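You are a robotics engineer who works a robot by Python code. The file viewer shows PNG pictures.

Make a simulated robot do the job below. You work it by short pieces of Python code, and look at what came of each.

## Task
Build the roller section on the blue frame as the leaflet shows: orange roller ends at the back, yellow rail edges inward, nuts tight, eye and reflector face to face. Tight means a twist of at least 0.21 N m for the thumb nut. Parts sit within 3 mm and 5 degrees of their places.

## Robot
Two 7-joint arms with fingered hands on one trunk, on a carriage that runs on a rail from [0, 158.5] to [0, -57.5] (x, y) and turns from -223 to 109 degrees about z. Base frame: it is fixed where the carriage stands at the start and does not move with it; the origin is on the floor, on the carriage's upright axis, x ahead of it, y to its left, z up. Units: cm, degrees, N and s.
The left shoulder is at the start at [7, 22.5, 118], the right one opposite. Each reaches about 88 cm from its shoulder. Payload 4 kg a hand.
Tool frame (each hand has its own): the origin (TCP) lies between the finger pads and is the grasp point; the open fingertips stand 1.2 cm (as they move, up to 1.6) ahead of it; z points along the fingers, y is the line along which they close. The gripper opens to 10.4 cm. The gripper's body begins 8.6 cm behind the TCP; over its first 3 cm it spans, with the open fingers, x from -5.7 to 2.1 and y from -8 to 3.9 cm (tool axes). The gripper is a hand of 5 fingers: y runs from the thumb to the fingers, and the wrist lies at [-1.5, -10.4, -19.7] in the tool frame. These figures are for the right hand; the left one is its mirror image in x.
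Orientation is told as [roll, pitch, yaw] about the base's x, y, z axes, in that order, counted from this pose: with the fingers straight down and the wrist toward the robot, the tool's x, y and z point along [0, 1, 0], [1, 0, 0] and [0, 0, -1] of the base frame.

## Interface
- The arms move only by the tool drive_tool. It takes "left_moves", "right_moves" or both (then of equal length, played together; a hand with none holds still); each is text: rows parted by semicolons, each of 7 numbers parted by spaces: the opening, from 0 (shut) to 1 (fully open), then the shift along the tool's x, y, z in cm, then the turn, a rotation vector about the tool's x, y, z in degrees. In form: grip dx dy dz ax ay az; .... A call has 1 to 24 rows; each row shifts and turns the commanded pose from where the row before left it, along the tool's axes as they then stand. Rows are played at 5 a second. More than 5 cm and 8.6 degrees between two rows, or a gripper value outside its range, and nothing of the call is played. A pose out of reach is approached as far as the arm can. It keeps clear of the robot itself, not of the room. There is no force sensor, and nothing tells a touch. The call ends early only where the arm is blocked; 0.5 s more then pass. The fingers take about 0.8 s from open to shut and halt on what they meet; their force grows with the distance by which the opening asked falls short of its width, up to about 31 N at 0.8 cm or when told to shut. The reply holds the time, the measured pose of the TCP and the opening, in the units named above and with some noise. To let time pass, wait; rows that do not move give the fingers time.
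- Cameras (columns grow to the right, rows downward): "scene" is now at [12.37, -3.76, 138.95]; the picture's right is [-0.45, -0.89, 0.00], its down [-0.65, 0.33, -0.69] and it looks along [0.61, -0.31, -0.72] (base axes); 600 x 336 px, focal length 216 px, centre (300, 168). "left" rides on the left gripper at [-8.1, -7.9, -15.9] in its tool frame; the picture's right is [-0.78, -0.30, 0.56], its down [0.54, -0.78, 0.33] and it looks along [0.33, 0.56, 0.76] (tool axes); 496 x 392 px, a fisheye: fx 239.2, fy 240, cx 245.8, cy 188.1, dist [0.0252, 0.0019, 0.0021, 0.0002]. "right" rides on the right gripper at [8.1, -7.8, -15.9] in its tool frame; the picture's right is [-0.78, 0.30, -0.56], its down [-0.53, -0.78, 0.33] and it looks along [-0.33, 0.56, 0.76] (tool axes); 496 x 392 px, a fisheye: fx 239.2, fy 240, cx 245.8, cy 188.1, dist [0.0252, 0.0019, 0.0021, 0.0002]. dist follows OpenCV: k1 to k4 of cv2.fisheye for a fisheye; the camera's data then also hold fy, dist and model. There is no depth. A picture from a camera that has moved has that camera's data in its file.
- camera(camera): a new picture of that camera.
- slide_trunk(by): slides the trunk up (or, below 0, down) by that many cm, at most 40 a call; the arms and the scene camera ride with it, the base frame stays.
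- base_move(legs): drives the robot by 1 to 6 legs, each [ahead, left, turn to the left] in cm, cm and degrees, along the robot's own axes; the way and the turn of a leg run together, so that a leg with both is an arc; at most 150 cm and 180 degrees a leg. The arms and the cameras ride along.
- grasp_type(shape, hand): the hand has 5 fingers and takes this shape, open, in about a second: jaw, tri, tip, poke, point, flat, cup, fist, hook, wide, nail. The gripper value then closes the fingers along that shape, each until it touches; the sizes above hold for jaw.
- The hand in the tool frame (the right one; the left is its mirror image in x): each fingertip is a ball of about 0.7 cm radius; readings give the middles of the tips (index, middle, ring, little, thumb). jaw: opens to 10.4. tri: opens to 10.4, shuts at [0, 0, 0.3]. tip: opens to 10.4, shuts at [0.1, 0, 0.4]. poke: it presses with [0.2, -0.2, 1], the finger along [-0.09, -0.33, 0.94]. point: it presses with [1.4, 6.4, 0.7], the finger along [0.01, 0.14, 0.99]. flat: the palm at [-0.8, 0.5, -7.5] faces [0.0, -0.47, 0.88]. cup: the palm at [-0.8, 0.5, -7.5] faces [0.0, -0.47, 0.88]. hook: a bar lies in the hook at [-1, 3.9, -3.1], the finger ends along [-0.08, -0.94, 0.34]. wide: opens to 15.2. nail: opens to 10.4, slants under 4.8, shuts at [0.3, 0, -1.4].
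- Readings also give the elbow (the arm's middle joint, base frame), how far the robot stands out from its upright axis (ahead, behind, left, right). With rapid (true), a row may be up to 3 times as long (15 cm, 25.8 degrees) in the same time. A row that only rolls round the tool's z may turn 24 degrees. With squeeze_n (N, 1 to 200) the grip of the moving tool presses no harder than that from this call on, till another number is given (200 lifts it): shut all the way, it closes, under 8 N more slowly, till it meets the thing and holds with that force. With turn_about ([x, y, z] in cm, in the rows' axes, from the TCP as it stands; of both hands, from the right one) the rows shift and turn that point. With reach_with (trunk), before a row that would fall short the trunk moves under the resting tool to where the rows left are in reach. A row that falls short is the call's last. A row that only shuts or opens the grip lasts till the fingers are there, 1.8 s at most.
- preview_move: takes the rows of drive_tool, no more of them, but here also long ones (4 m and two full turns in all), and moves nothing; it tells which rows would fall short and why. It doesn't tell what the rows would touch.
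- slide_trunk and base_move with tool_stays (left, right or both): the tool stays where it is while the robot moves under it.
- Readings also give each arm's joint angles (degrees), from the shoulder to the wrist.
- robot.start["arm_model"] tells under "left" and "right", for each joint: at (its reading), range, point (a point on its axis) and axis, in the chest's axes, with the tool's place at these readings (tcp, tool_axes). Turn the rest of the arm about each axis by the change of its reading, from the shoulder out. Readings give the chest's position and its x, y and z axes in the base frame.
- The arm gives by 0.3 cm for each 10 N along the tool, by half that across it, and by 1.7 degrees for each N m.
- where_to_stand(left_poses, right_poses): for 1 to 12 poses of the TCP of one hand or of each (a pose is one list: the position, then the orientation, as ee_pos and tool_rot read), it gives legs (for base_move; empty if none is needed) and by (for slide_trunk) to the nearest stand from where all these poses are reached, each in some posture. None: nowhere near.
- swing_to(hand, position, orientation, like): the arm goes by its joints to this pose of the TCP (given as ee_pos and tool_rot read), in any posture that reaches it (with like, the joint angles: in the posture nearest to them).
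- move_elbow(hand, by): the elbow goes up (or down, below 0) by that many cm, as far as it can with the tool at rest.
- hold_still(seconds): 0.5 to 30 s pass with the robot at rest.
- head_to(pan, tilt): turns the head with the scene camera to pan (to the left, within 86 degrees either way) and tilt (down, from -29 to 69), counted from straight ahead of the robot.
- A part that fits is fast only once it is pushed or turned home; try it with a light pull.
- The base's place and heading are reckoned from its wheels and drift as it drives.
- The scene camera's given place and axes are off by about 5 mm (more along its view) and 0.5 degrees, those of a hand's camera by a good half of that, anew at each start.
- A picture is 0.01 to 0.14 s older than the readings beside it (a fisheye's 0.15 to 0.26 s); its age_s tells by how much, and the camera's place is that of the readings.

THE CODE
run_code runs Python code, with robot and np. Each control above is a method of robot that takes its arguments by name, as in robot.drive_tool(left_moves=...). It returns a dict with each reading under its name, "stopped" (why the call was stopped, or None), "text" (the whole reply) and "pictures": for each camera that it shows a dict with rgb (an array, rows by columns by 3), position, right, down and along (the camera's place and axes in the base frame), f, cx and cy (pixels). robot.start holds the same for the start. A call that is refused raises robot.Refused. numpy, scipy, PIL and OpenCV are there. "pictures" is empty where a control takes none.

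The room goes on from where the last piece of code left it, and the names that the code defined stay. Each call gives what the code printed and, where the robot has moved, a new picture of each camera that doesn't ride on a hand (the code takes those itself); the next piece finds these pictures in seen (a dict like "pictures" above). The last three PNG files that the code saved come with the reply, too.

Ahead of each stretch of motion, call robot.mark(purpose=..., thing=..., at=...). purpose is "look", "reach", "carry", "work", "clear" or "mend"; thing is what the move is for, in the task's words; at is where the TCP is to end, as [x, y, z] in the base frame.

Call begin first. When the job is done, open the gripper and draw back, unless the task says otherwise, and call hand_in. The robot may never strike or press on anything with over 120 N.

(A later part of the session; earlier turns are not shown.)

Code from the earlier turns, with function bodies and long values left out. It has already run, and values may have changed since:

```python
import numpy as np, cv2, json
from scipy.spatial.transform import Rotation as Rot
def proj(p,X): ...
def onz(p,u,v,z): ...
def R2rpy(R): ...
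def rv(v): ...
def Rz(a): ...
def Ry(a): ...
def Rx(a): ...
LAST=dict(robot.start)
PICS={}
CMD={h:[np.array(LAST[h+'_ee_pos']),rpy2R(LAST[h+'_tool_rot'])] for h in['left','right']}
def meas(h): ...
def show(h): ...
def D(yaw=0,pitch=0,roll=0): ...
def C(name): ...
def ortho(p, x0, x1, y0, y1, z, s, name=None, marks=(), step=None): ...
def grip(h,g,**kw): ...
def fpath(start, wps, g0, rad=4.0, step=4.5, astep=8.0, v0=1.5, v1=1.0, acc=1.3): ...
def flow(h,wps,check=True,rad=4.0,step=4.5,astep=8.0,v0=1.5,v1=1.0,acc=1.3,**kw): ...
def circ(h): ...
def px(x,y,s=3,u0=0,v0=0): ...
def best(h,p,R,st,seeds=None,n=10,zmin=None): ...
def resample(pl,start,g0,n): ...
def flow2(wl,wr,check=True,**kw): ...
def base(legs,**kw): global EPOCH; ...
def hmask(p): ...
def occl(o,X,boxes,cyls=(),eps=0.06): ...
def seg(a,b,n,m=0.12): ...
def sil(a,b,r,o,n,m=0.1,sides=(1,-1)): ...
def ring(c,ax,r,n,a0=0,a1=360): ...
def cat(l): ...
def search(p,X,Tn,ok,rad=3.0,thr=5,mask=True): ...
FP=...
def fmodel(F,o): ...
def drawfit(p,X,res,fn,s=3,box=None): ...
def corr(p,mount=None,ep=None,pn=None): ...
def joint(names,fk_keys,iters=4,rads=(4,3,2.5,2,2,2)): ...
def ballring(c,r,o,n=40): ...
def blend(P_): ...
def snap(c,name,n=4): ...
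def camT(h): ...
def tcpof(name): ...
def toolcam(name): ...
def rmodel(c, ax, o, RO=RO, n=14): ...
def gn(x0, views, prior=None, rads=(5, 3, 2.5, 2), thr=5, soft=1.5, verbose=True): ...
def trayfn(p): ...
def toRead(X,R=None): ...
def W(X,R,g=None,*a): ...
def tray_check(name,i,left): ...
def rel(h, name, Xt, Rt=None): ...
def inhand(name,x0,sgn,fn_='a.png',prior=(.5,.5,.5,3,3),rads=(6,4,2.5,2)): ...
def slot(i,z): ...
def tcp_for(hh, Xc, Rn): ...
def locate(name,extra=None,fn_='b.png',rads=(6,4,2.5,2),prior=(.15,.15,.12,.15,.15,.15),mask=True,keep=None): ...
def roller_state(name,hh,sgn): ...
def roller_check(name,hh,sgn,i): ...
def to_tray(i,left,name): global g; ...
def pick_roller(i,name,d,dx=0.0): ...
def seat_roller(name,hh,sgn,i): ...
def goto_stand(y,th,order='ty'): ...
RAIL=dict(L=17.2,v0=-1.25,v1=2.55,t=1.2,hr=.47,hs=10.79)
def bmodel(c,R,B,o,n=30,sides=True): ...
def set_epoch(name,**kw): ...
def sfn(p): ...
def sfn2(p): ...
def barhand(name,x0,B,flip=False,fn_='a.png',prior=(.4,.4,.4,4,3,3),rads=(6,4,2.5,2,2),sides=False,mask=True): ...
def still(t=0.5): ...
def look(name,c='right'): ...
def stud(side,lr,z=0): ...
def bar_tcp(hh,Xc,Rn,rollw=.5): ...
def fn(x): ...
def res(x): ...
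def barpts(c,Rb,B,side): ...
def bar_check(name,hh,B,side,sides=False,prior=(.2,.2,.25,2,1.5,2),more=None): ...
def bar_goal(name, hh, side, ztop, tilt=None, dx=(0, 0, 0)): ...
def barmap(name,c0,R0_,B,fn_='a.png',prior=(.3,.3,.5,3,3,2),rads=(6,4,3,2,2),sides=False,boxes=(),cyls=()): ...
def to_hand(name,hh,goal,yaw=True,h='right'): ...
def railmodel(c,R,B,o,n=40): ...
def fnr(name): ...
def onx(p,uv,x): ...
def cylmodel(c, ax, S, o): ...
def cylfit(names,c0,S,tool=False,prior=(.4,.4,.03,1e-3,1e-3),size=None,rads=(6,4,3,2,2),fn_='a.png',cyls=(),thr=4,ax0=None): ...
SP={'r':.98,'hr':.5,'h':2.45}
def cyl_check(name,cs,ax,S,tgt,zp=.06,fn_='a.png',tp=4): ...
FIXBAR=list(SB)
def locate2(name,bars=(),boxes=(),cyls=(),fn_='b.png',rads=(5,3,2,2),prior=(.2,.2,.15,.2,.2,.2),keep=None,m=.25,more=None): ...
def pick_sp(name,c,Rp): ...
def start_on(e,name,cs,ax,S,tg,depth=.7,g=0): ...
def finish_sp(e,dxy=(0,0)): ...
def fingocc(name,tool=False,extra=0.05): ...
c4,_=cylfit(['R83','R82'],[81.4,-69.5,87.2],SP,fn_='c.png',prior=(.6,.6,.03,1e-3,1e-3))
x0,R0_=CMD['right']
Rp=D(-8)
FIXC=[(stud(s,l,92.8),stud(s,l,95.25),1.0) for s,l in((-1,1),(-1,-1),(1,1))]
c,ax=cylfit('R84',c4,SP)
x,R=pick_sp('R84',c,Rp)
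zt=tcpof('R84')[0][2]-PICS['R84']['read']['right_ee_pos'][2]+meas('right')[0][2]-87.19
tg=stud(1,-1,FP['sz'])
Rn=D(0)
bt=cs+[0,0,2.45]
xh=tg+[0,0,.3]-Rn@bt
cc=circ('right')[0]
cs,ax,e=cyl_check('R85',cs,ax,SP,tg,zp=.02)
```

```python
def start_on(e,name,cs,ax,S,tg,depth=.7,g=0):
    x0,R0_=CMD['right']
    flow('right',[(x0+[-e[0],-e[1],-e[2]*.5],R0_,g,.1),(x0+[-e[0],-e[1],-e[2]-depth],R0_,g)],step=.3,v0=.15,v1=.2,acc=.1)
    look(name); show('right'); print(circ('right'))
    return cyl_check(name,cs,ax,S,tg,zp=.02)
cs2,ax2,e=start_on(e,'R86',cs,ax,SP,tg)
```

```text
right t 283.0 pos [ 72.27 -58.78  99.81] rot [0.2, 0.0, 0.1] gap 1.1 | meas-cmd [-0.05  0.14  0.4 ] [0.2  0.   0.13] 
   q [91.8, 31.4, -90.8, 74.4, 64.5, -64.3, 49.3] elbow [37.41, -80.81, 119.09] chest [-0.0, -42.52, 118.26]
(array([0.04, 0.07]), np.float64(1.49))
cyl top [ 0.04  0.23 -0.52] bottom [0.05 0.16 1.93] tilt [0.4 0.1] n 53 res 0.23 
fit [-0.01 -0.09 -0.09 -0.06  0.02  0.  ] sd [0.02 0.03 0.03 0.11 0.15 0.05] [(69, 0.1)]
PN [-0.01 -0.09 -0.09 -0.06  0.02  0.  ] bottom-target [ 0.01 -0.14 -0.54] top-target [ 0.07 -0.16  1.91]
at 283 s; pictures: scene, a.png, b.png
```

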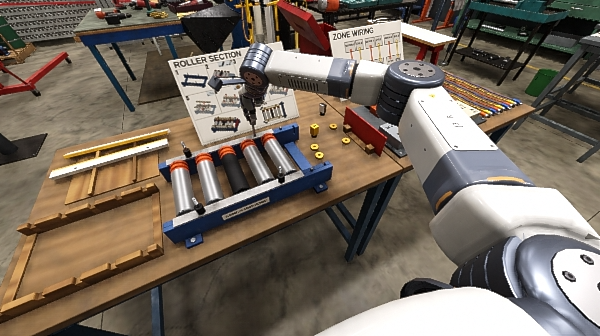

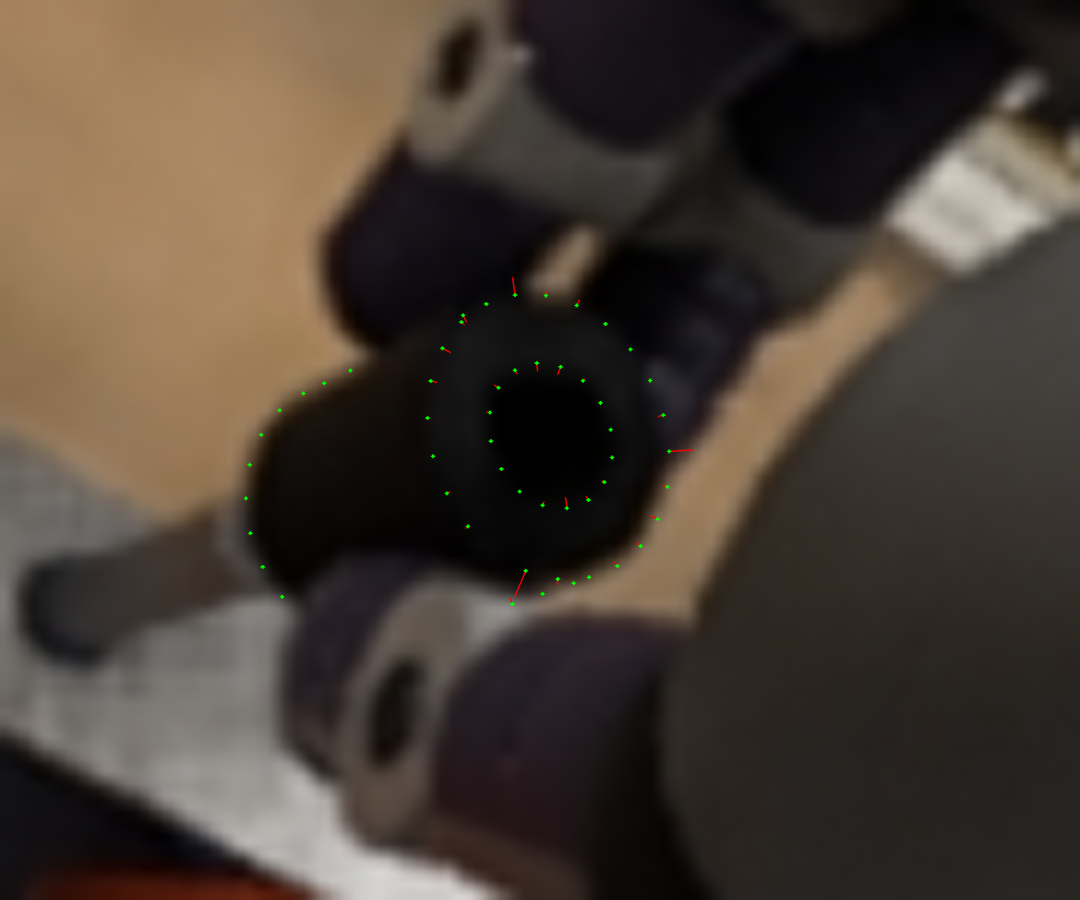

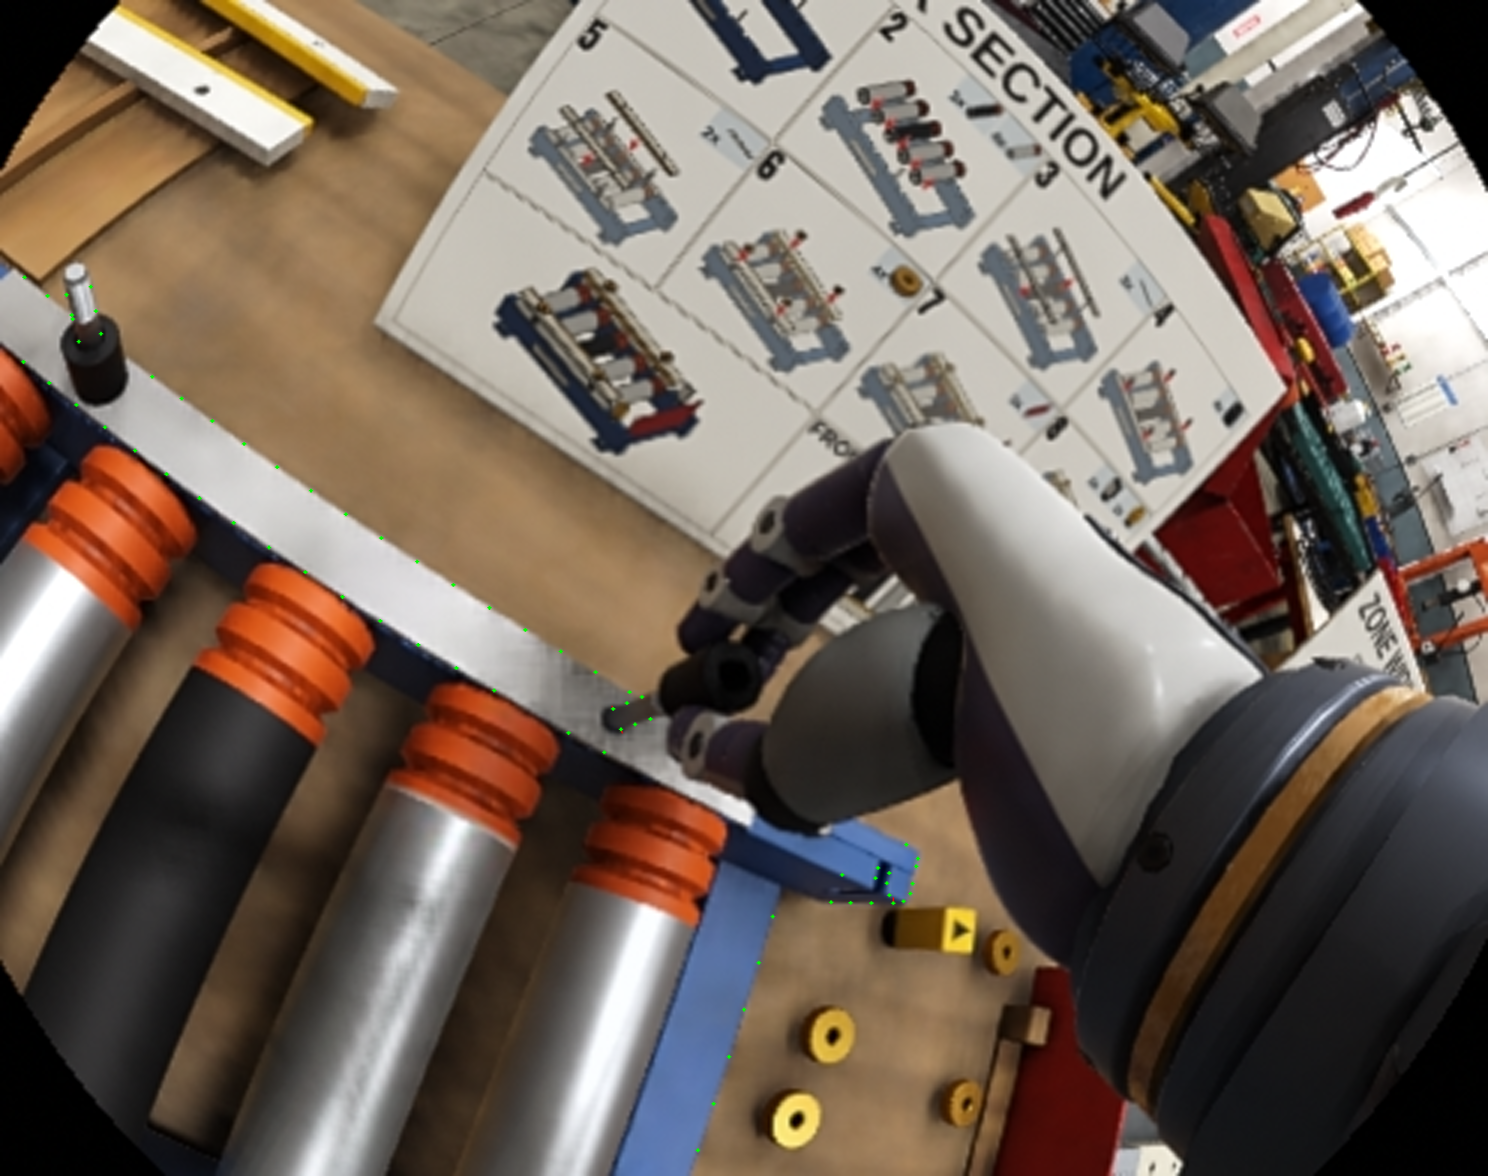

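```python
finish_sp(e,(-.02,.12))
x0,R0_=CMD['right']
flow('right',[(x0+[0,0,6],R0_,0.33,2),(x0+[0,4,9],R0_,0.40)],step=2.5,v0=1.0,v1=1,acc=.8)
look('R87'); show('right')
FIXC=[(stud(s,l,92.8),stud(s,l,95.25),1.0) for s in(-1,1) for l in(1,-1)]
locate2('R87',FIXBAR,(),FIXC,fn_='b.png')
for s,l in((1,1),(1,-1)): cylfit('R87',stud(s,l,95.25),SP,prior=(.05,.05,.4,1e-3,1e-3),fn_=None,cyls=[(stud(s,l,92.8),stud(s,l,98.35),.42)])
ortho(C('R82'),84,104,-33,8,87.9,30,'a.png'); ortho(C('R67'),84,104,-22,8,87.9,40,'c.png');
```

```text
right t 285.1 pos [ 72.41 -58.58  94.79] rot [0.2, 0.0, 0.1] gap 1.26 | meas-cmd [0.11 0.22 0.19] [0.2  0.   0.13] 
   q [88.0, 30.9, -93.1, 73.9, 61.3, -60.0, 51.9] elbow [37.31, -80.76, 117.09] chest [-0.0, -42.53, 118.25]
right t 289.0 pos [ 72.13 -54.74 103.98] rot [0.2, 0.0, 0.1] gap 3.95 | meas-cmd [-0.17  0.06  0.38] [0.2  0.   0.13] 
   q [95.3, 26.3, -89.6, 72.4, 66.1, -68.9, 50.6] elbow [38.49, -78.38, 121.35] chest [-0.03, -42.54, 118.46]
fit [ 0.06 -0.04  0.02 -0.03 -0.02  0.05] sd [0.03 0.05 0.02 0.11 0.15 0.05] [(80, 0.09)]
cyl top [ 72.4  -37.04  95.26] bottom [ 72.4  -37.04  92.81] tilt [0. 0.] n 57 res 0.15 
cyl top [ 72.34 -58.68  95.38] bottom [ 72.34 -58.68  92.93] tilt [-0.  0.] n 18 res 0.08
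at 289 s; pictures: scene, b.png, a.png, c.png
```

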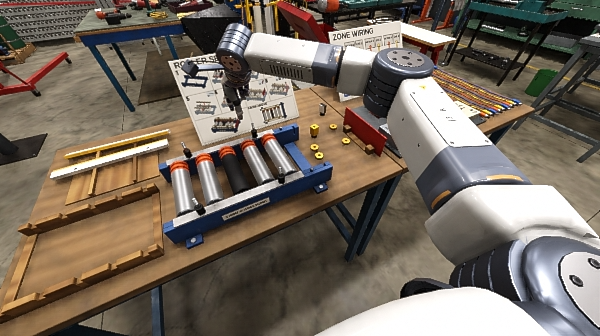

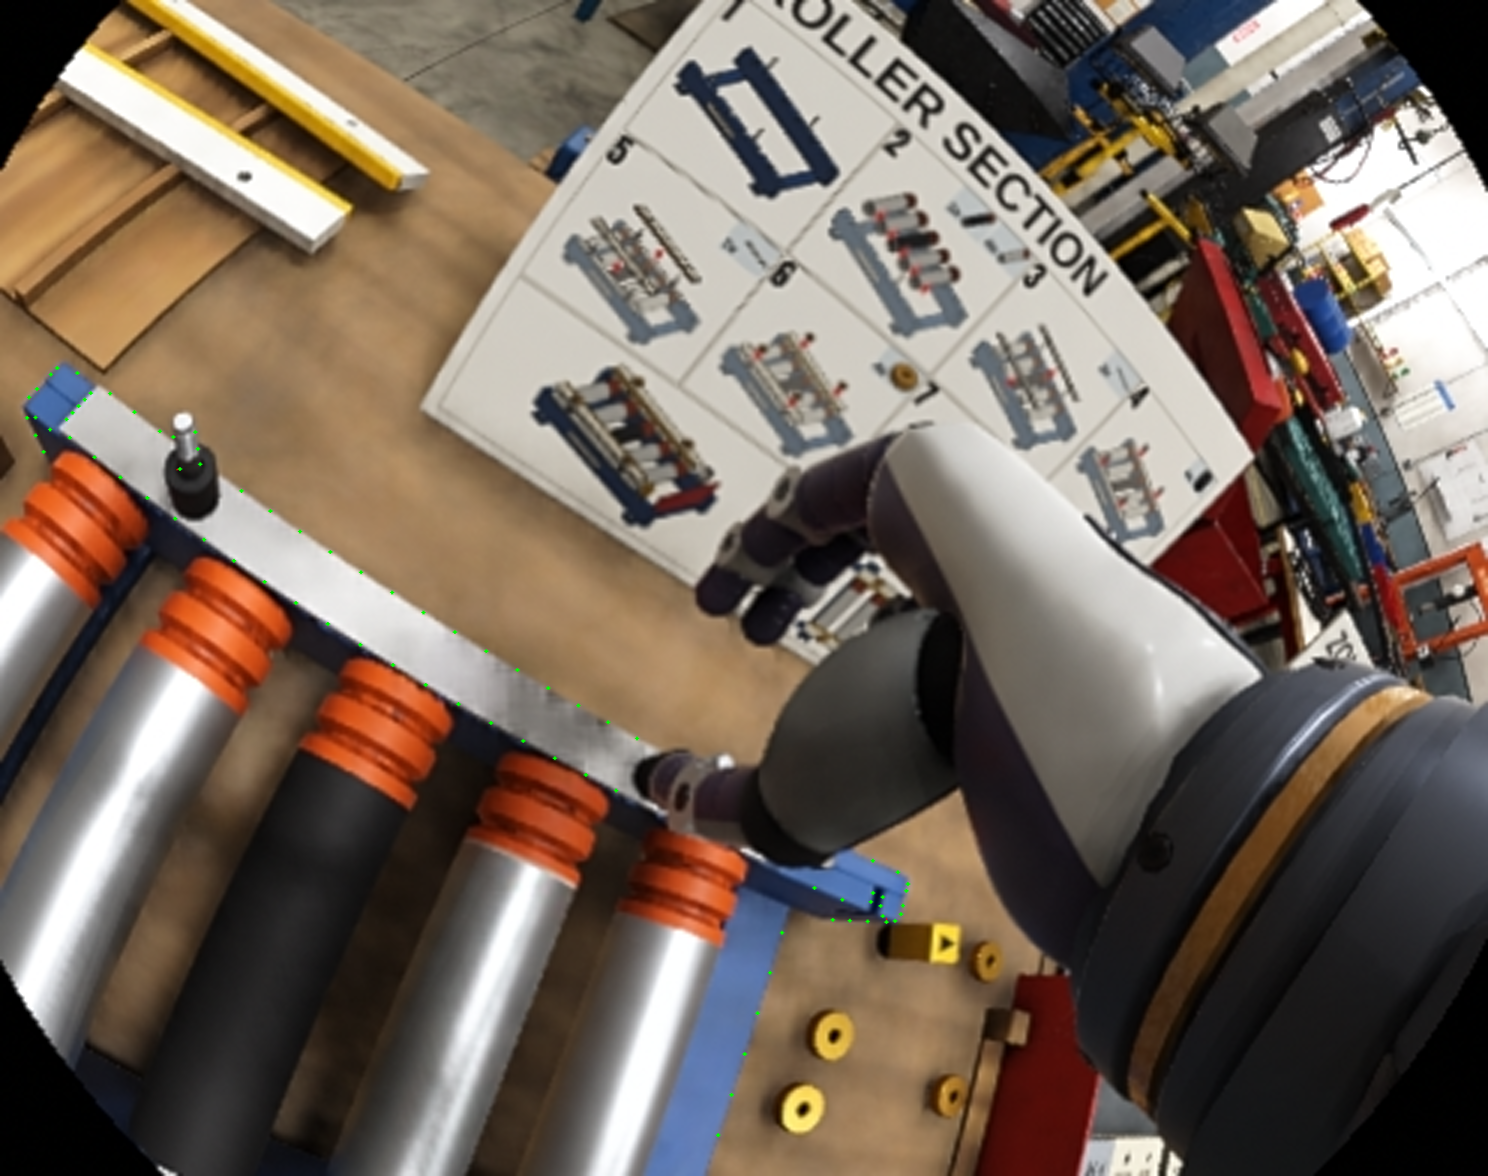

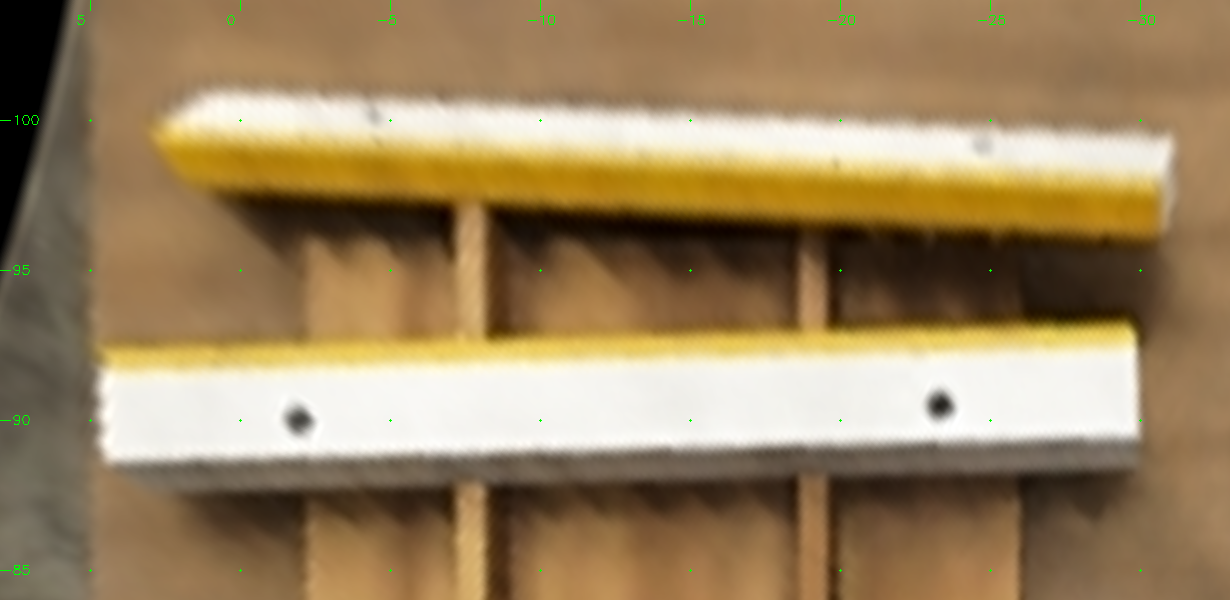

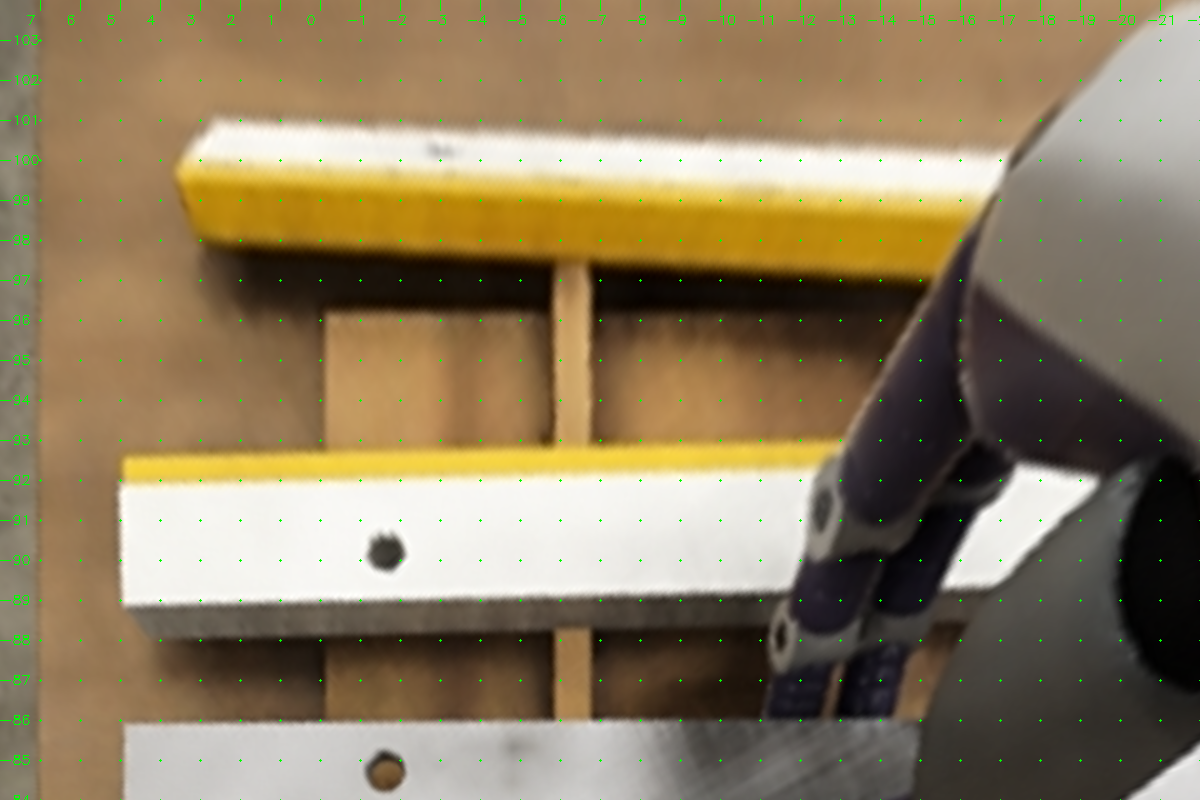

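```python
RAIL.update(L=17.4,v0=-1.25,v1=2.48,vy=1.82,t=1.2,hr=.46)
keys=['L','v0','v1','vy','t','hr']
def railfit(names,c0,R0_,size=1e-4,prior=(.4,.4,.3,2,1,1),rads=(4,3,2,2,2),tool=False,fn_='a.png',occ=None):
    def fnr(name):
        p=toolcam(name) if tool else C(name)
        def fn(x):
            B=dict(RAIL); B.update({k:RAIL[k]+x[6+i] for i,k in enumerate(keys)})
            X,Tn,v=railmodel(np.array(c0)+x[:3],R0_@rv(x[3:6]),B,p['position'])
            return X,Tn,(v if occ is None else v&~occ(p['position'],X))
        return (p,fn,True)
    x,out=gn(np.zeros(12),[fnr(n) for n in names],prior=list(prior)+[size]*6,rads=rads)
    if size>1e-3: print({k:round(float(RAIL[k]+x[6+i]),2) for i,k in enumerate(keys)})
    if fn_: drawfit(*out[0],fn_)
    return np.array(c0)+x[:3],R0_@rv(x[3:6]),x
cA,RA,x=railfit(['R67','R82','R87','R83'],[90.45,-12.45,87.9],D(1.3),size=.1); print(cA.round(2),R2rpy(RA).round(1))
RAIL.update({k:round(float(RAIL[k]+x[6+i]),2) for i,k in enumerate(keys)})
# rail B from hand-picked corners
from scipy.optimize import least_squares
def RB(y,t): return Rz(y)@Ry(t)@D(180)
L_,v0,v1,t_=RAIL['L'],RAIL['v0'],RAIL['v1'],RAIL['t']
obs=[('R67',(510,112),[-L_,v1,0]),('R67',(496,131),[-L_,v1,t_]),('R67',(541,114),[-L_,v0,0]),('R67',(649,204),[-10.79,0,0]),
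('R82',(436,28),[-L_,v1,0]),('R82',(695,286),[10.79,0,0]),('R82',(762,358),[L_,v0,0]),('R82',(735,374),[L_,v1,t_]),('R87',(352,123),[10.79,0,0]),('R87',(429,176),[L_,v0,0]),('R87',(394,191),[L_,v1,t_])]
def res(x): return np.concatenate([proj(C(n),x[:3]+RB(x[3],x[4])@np.array(P))-px(*uv) for n,uv,P in obs])
s=least_squares(res,[99,-13.5,86.8,-2,22]); print(s.x.round(2),res(s.x).round(1))
cB,RB_,x=railfit(['R67','R82','R87','R83','R63'],s.x[:3],RB(*s.x[3:]),prior=(.3,.3,.3,4,1,1),rads=(3,2,2,1.5),fn_='b.png'); print(cB.round(2),RB_.round(3))
for v in(v0,v1):
    for w in(0,t_): print(v,w,[(cB+RB_@[u,v,w]).round(2).tolist() for u in(-6,0,6)])
```

```text
fit [ 0.26  0.16 -0.43 -1.87 -0.3   0.37  0.17  0.07  0.04  0.    0.03 -0.07] sd [0.03 0.01 0.03 0.63 0.08 0.08 0.01 0.02 0.03 0.02 0.02 0.01] [(95, 0.51), (208, 0.28), (119, 0.11), (208, 0.13)]
{'L': 17.57, 'v0': -1.18, 'v1': 2.52, 'vy': 1.82, 't': 1.23, 'hr': 0.39}
[ 90.71 -12.29  87.47] [-0.3 -1.9  0.9]
[101.82 -13.53  86.32  -4.47  24.12] [-1.  -2.4 -2.1 -0.6 -0.5 -1.8 -0.3 -1.   0.8 -2.3 -1.1  0.2 -0.7  1.2 -0.9  1.8  2.8  2.3  3.1  1.6  2.9  3.2]
fit [-0.6  -0.05  0.56  1.87  1.43  2.94 -0.    0.   -0.    0.   -0.    0.  ] sd [0.04 0.01 0.03 0.13 0.04 0.12 0.   0.   0.   0.   0.   0.  ] [(112, 0.49), (199, 0.5), (143, 0.32), (206, 0.45), (107, 0.53)]
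[101.21 -13.58  86.89] [[-0.115 -0.918 -0.38 ]
 [-0.992  0.123  0.004]
 [ 0.043  0.378 -0.925]]
-1.18 0 [[102.99, -7.77, 86.18], [102.3, -13.73, 86.44], [101.61, -19.68, 86.7]]
-1.18 1.23 [[102.52, -7.77, 85.04], [101.83, -13.72, 85.3], [101.14, -19.68, 85.56]]
2.52 0 [[99.59, -7.32, 87.58], [98.9, -13.27, 87.84], [98.21, -19.23, 88.1]]
2.52 1.23 [[99.12, -7.31, 86.44], [98.43, -13.27, 86.7], [97.74, -19.22, 86.96]]
at 289 s; pictures: a.png, b.png
```

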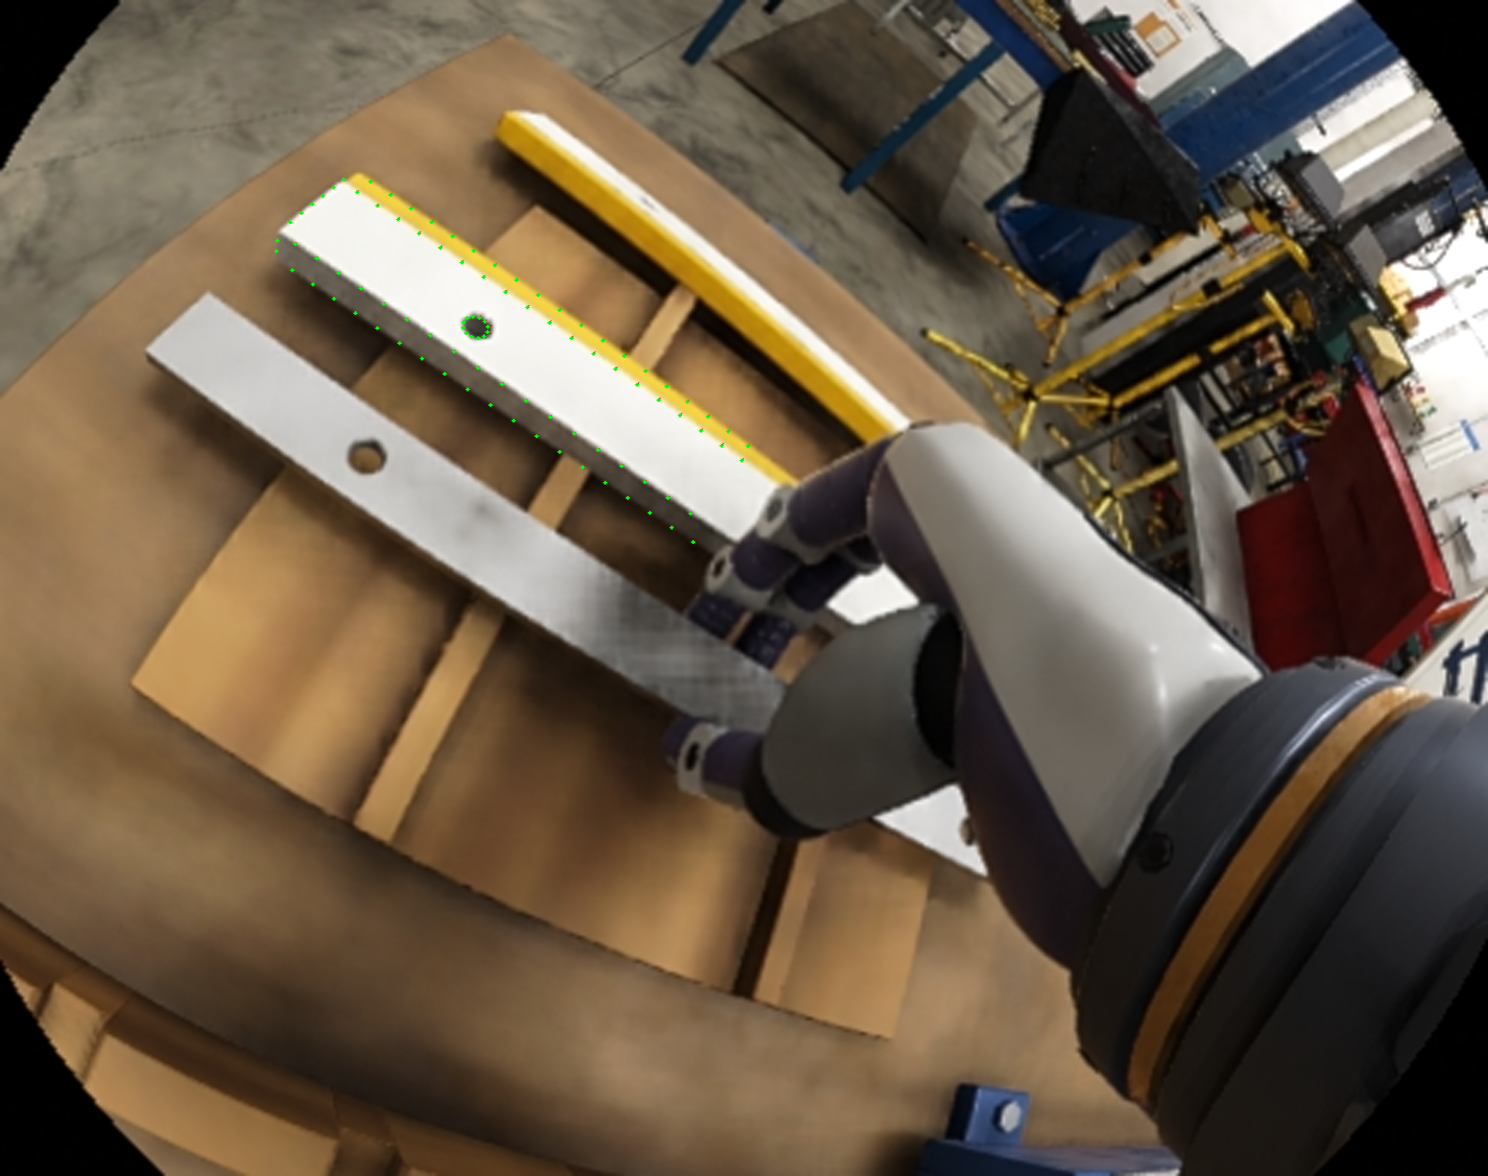

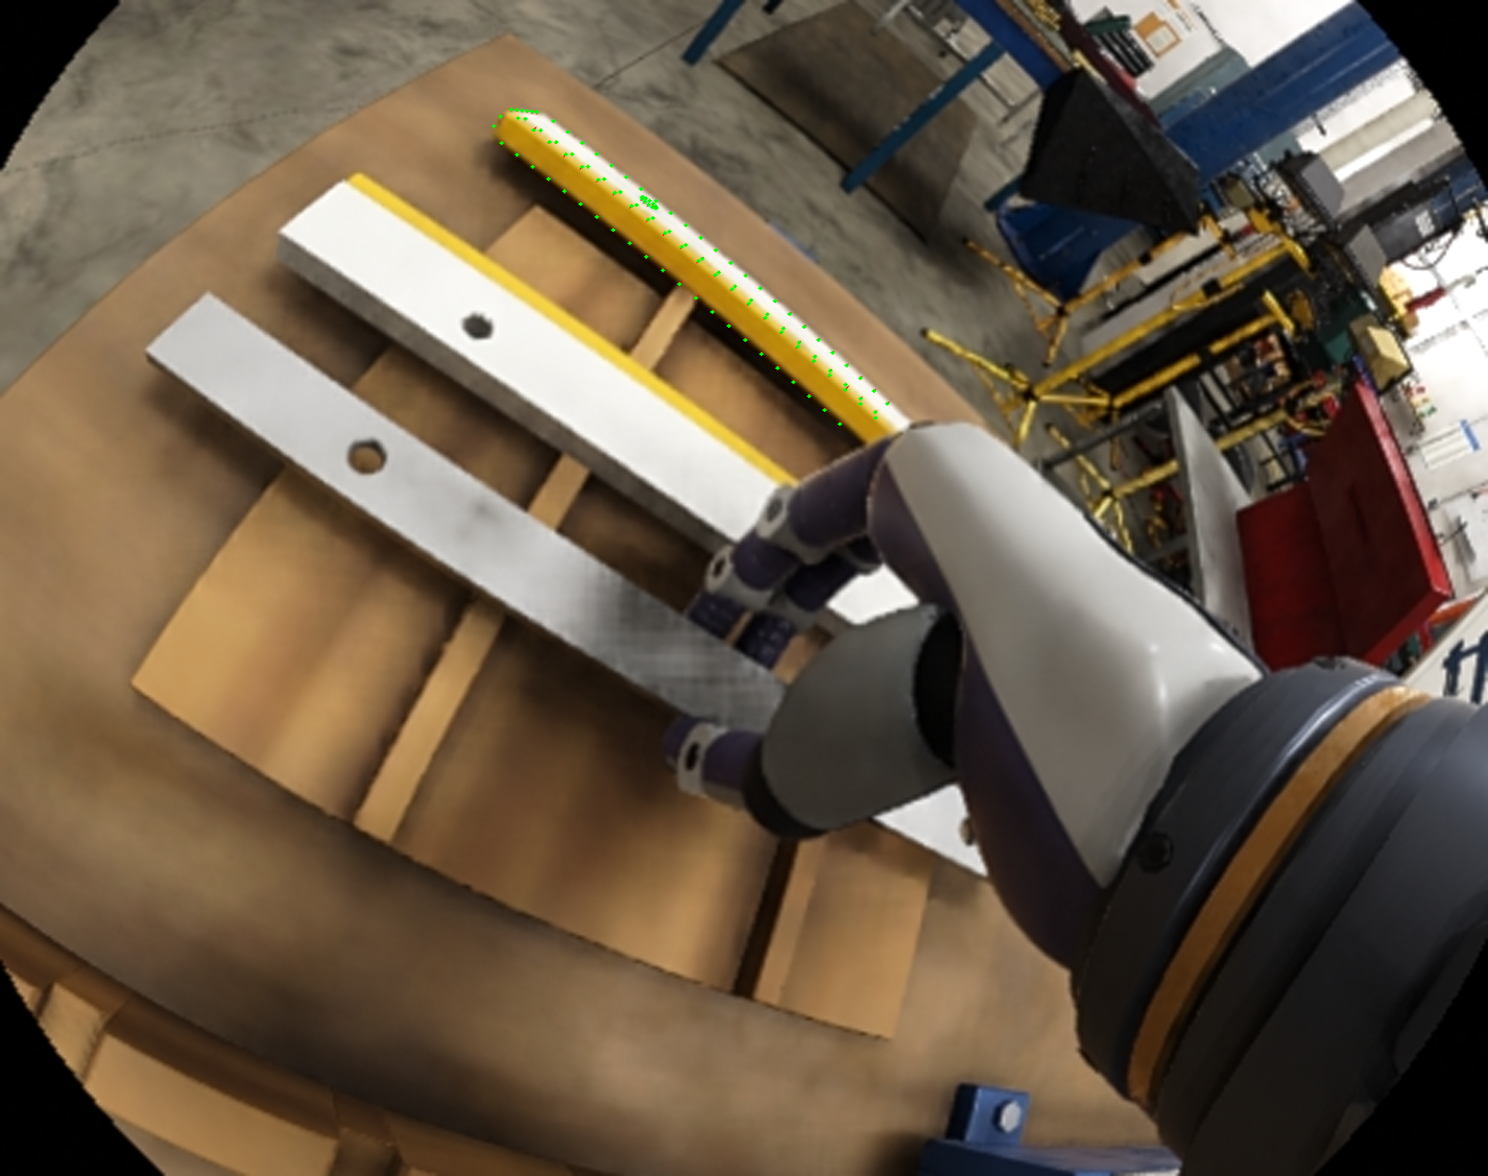

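```python
RAIL.update(L=17.45,v0=-1.25,v1=2.48,vy=1.82,t=1.2,hr=.46)
cA,RA,x=railfit(['R67'],[90.45,-12.45,87.9],D(1.3),size=.1,prior=(.4,.2,.03,.3,.2,1),fn_=None); print(cA.round(2),R2rpy(RA).round(1))
print([onz(C('S55'),u,v,0).round(0) for u,v in((140,195),(117,237),(87,242),(150,146))])
print(LAST['stands out'],LAST['left_elbow'],LAST['left_ee_pos'])
for st in[(-20,40,118.2),(-15,40,118.2),(-20,45,118.2),(-15,45,118.2),(-20,50,118.2),(-12,50,118.2),(-12,60,118.2),(-5,55,118.2),(-12,60,112)]:
    o=[]
    for p,R in(([91.1,-12.4,87.7],D(1)),([91,-12.4,100],D(1)),([96.5,-13.4,88.5],D(-3)),([96.5,-13.4,88],D(-3,-10)),([95,-13.4,87.7],D(-3))):
        b=best('right',np.array(p),R,st); o.append('--' if b is None else '%d(q2 %d,q4 %d)'%(b[0],b[1][1],b[1][3]))
    print(st,o)
print(D(0,-10)[:,2])
print(robot.where_to_stand(right_poses=[[100.8,-13.5,86.6,0,25,-3]])['text'][:300])
```

```text
fit [-0.02  0.02 -0.   -0.03 -0.04  0.07 -0.03  0.07  0.05  0.04 -0.02 -0.03] sd [0.04 0.02 0.03 0.29 0.18 0.17 0.04 0.02 0.03 0.03 0.02 0.01] [(94, 0.05)]
{'L': 17.42, 'v0': -1.18, 'v1': 2.53, 'vy': 1.86, 't': 1.18, 'hr': 0.43}
[ 90.43 -12.43  87.9 ] [-0.  -0.   1.2]
[array([111., 112.,   0.]), array([ 76., 108.,   0.]), array([ 72., 126.,   0.]), array([170., 134.,   0.])]
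[78.5, 22.8, 223.1, 42.6] [3.78, 13.96, 118.59] [44.05, -2.9, 122.25]
(-20, 40, 118.2) ['19(q2 37,q4 31)', '26(q2 41,q4 38)', '--', '--', '--']
(-15, 40, 118.2) ['28(q2 46,q4 40)', '34(q2 49,q4 46)', '--', '9(q2 37,q4 21)', '--']
(-20, 45, 118.2) ['29(q2 48,q4 41)', '35(q2 51,q4 47)', '--', '12(q2 40,q4 24)', '--']
(-15, 45, 118.2) ['36(q2 55,q4 48)', '40(q2 58,q4 52)', '--', '22(q2 49,q4 34)', '9(q2 44,q4 21)']
(-20, 50, 118.2) ['36(q2 58,q4 48)', '41(q2 60,q4 53)', '--', '23(q2 52,q4 35)', '12(q2 47,q4 24)']
(-12, 50, 118.2) ['43(q2 68,q4 55)', '47(q2 71,q4 59)', '12(q2 54,q4 24)', '32(q2 63,q4 44)', '23(q2 59,q4 35)']
(-12, 60, 118.2) ['49(q2 85,q4 61)', '51(q2 88,q4 65)', '25(q2 73,q4 37)', '39(q2 80,q4 51)', '33(q2 77,q4 45)']
(-5, 55, 118.2) ['47(q2 84,q4 59)', '51(q2 87,q4 63)', '21(q2 71,q4 33)', '37(q2 78,q4 49)', '30(q2 75,q4 42)']
(-12, 60, 112) ['52(q2 87,q4 64)', '43(q2 86,q4 63)', '29(q2 76,q4 41)', '44(q2 83,q4 56)', '36(q2 80,q4 48)']
[ 0.17364818  0.         -0.98480775]
legs: None
by: None
at 289 s; pictures: scene
```

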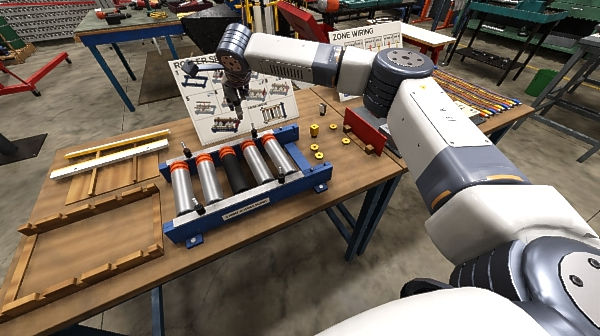

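```python
RAIL.update(L=17.42,v0=-1.2,v1=2.52,vy=1.85,t=1.2,hr=.45)
HR=np.array([.12,-.66+.03,-.25])   # hole-line centre on the rail's top, in the tool frame, at the grasp
Rg=D(1.2); xg=cA-Rg@HR
robot.mark(purpose='reach',thing='guide rail',at=[round(float(v),1) for v in xg])
goto_stand(-20,42,'yt'); show('right')
flow('right',[W(xg+[-2,1.5,9],D(4),0.48,6),W(xg+[0,0,2.0],Rg,0.48)],v0=1.5,v1=.6,acc=1.0)
look('R88'); show('right')
t,R=tcpof('R88')
ch,Rh,x=railfit(['R88'],R.T@(cA-t),R.T@RA,tool=True,prior=(.5,.5,.3,1,1,1),rads=(6,4,3,2,2,2)); print(ch.round(2),(t+R@ch).round(2),R2rpy(R@Rh).round(2))
```

```text
base [0.08, -20.46, 42.7] [0.15, -20.42, 118.33] 42.71
right t 292.8 pos [ 61.66  19.3  103.87] rot [0.1, 0.2, 42.6] gap 3.95 | meas-cmd [0. 0. 0.] [0. 0. 0.] 
   q [95.3, 26.2, -89.7, 72.4, 66.0, -69.0, 50.7] elbow [52.55, -20.88, 121.2] chest [0.15, -20.42, 118.33]
right t 296.8 pos [ 91.01 -12.42  89.62] rot [0.0, -0.1, 1.5] gap 4.83 | meas-cmd [-0.1   0.13 -0.03] [ 0.   -0.1   0.33] 
   q [80.3, 44.9, -89.4, 39.3, 64.2, -52.4, 46.6] elbow [54.08, -31.74, 114.11] chest [0.08, -20.38, 118.66]
fit [ 0.01 -0.01 -0.04 -0.33  0.04 -0.04  0.    0.    0.   -0.   -0.   -0.  ] sd [0.02 0.01 0.02 0.38 0.14 0.06 0.   0.   0.   0.   0.   0.  ] [(127, 0.13)]
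[-0.   -0.6   1.66] [ 90.42 -12.43  87.94] [-0.   -0.36  1.27]
at 297 s; pictures: scene, a.png
```

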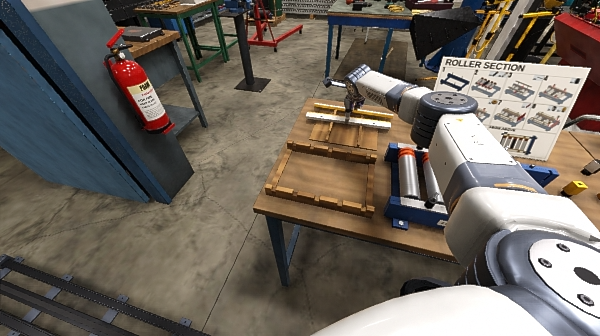

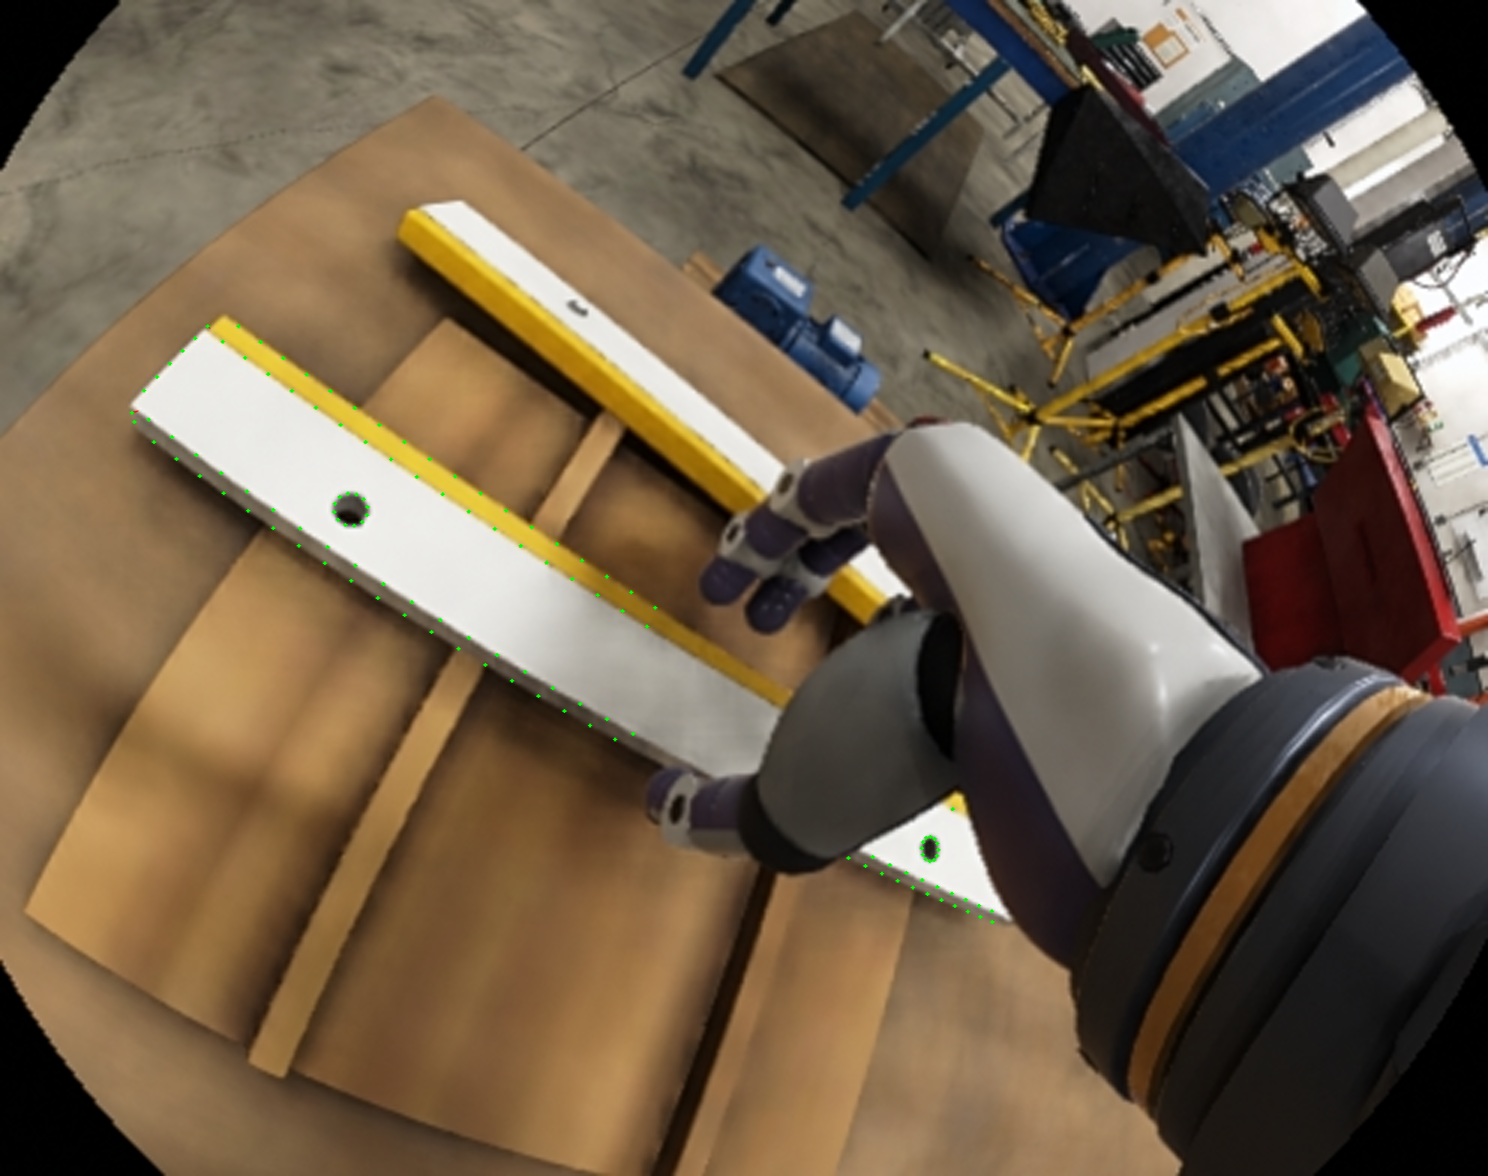

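```python
def rail_in_hand(name,ch,Rh,prior=(.3,.3,.3,4,3,3),rads=(5,4,3,2,2,2),fn_='a.png'):
    c_,R_,x=railfit([name],ch,Rh,tool=True,prior=prior,rads=rads,fn_=fn_); return c_,R_
def rvec(R): return np.degrees(Rot.from_matrix(R).as_rotvec())
hh=np.r_[ch,rvec(Rh)]
x,R=to_hand('R88',hh,HR)
flow('right',[(x,R,0.46)],step=.9,v0=.4,v1=.3,acc=.3); show('right')
grip('right',0.28,squeeze_n=16); show('right'); print(LAST['right_fingertips'])
robot.mark(purpose='carry',thing='guide rail',at=[50.3,-48.0,96.2])
flow('right',[(x+[-.2,0,1.4],R,0.28)],step=.6,v0=.25,v1=.25,acc=.2)
look('R89'); show('right'); print(LAST['right_fingertips'])
ch,Rh=rail_in_hand('R89',HR,np.eye(3)); print(ch.round(2),rvec(Rh).round(2))
```

```text
right t 298.0 pos [ 90.99 -12.54  87.71] rot [-0.1, 0.2, 1.0] gap 4.76 | meas-cmd [-0.15  0.13 -0.03] [-0.1  0.2  0.1] 
   q [78.4, 43.8, -89.0, 37.4, 63.9, -50.7, 47.0] elbow [54.1, -31.21, 113.37] chest [0.08, -20.36, 118.66]
right t 299.3 pos [ 91.01 -12.59  87.69] rot [-0.1, 0.1, 1.0] gap 3.06 | meas-cmd [-0.13  0.08 -0.05] [-0.1  0.1  0.1] 
   q [78.4, 43.8, -89.0, 37.4, 63.9, -50.7, 47.0] elbow [54.1, -31.21, 113.37] chest [0.09, -20.38, 118.66]
[[0.88, 2.28, 0.39], [-0.77, 2.26, 0.41], [-2.41, -0.75, -5.96], [-3.57, -0.7, -6.65], [-0.04, -2.51, 0.33]]
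right t 301.3 pos [ 90.86 -12.53  89.18] rot [-0.1, 0.2, 1.0] gap 3.18 | meas-cmd [-0.08  0.14  0.04] [-0.1  0.2  0.1] 
   q [79.7, 45.0, -88.8, 39.8, 63.2, -52.5, 47.6] elbow [54.13, -31.8, 114.12] chest [0.11, -20.37, 118.66]
[[0.88, 2.28, 0.39], [-0.77, 2.26, 0.41], [-2.53, -0.42, -6.56], [-3.69, -0.45, -6.97], [0.07, -2.57, 0.29]]
fit [ 0.03 -0.22  0.1  -0.14  1.19 -0.22  0.    0.    0.   -0.   -0.   -0.  ] sd [0.02 0.01 0.02 0.39 0.13 0.06 0.   0.   0.   0.   0.   0.  ] [(116, 0.15)]
[ 0.15 -0.85 -0.15] [-0.14  1.19 -0.22]
at 301 s; pictures: scene, a.png
```

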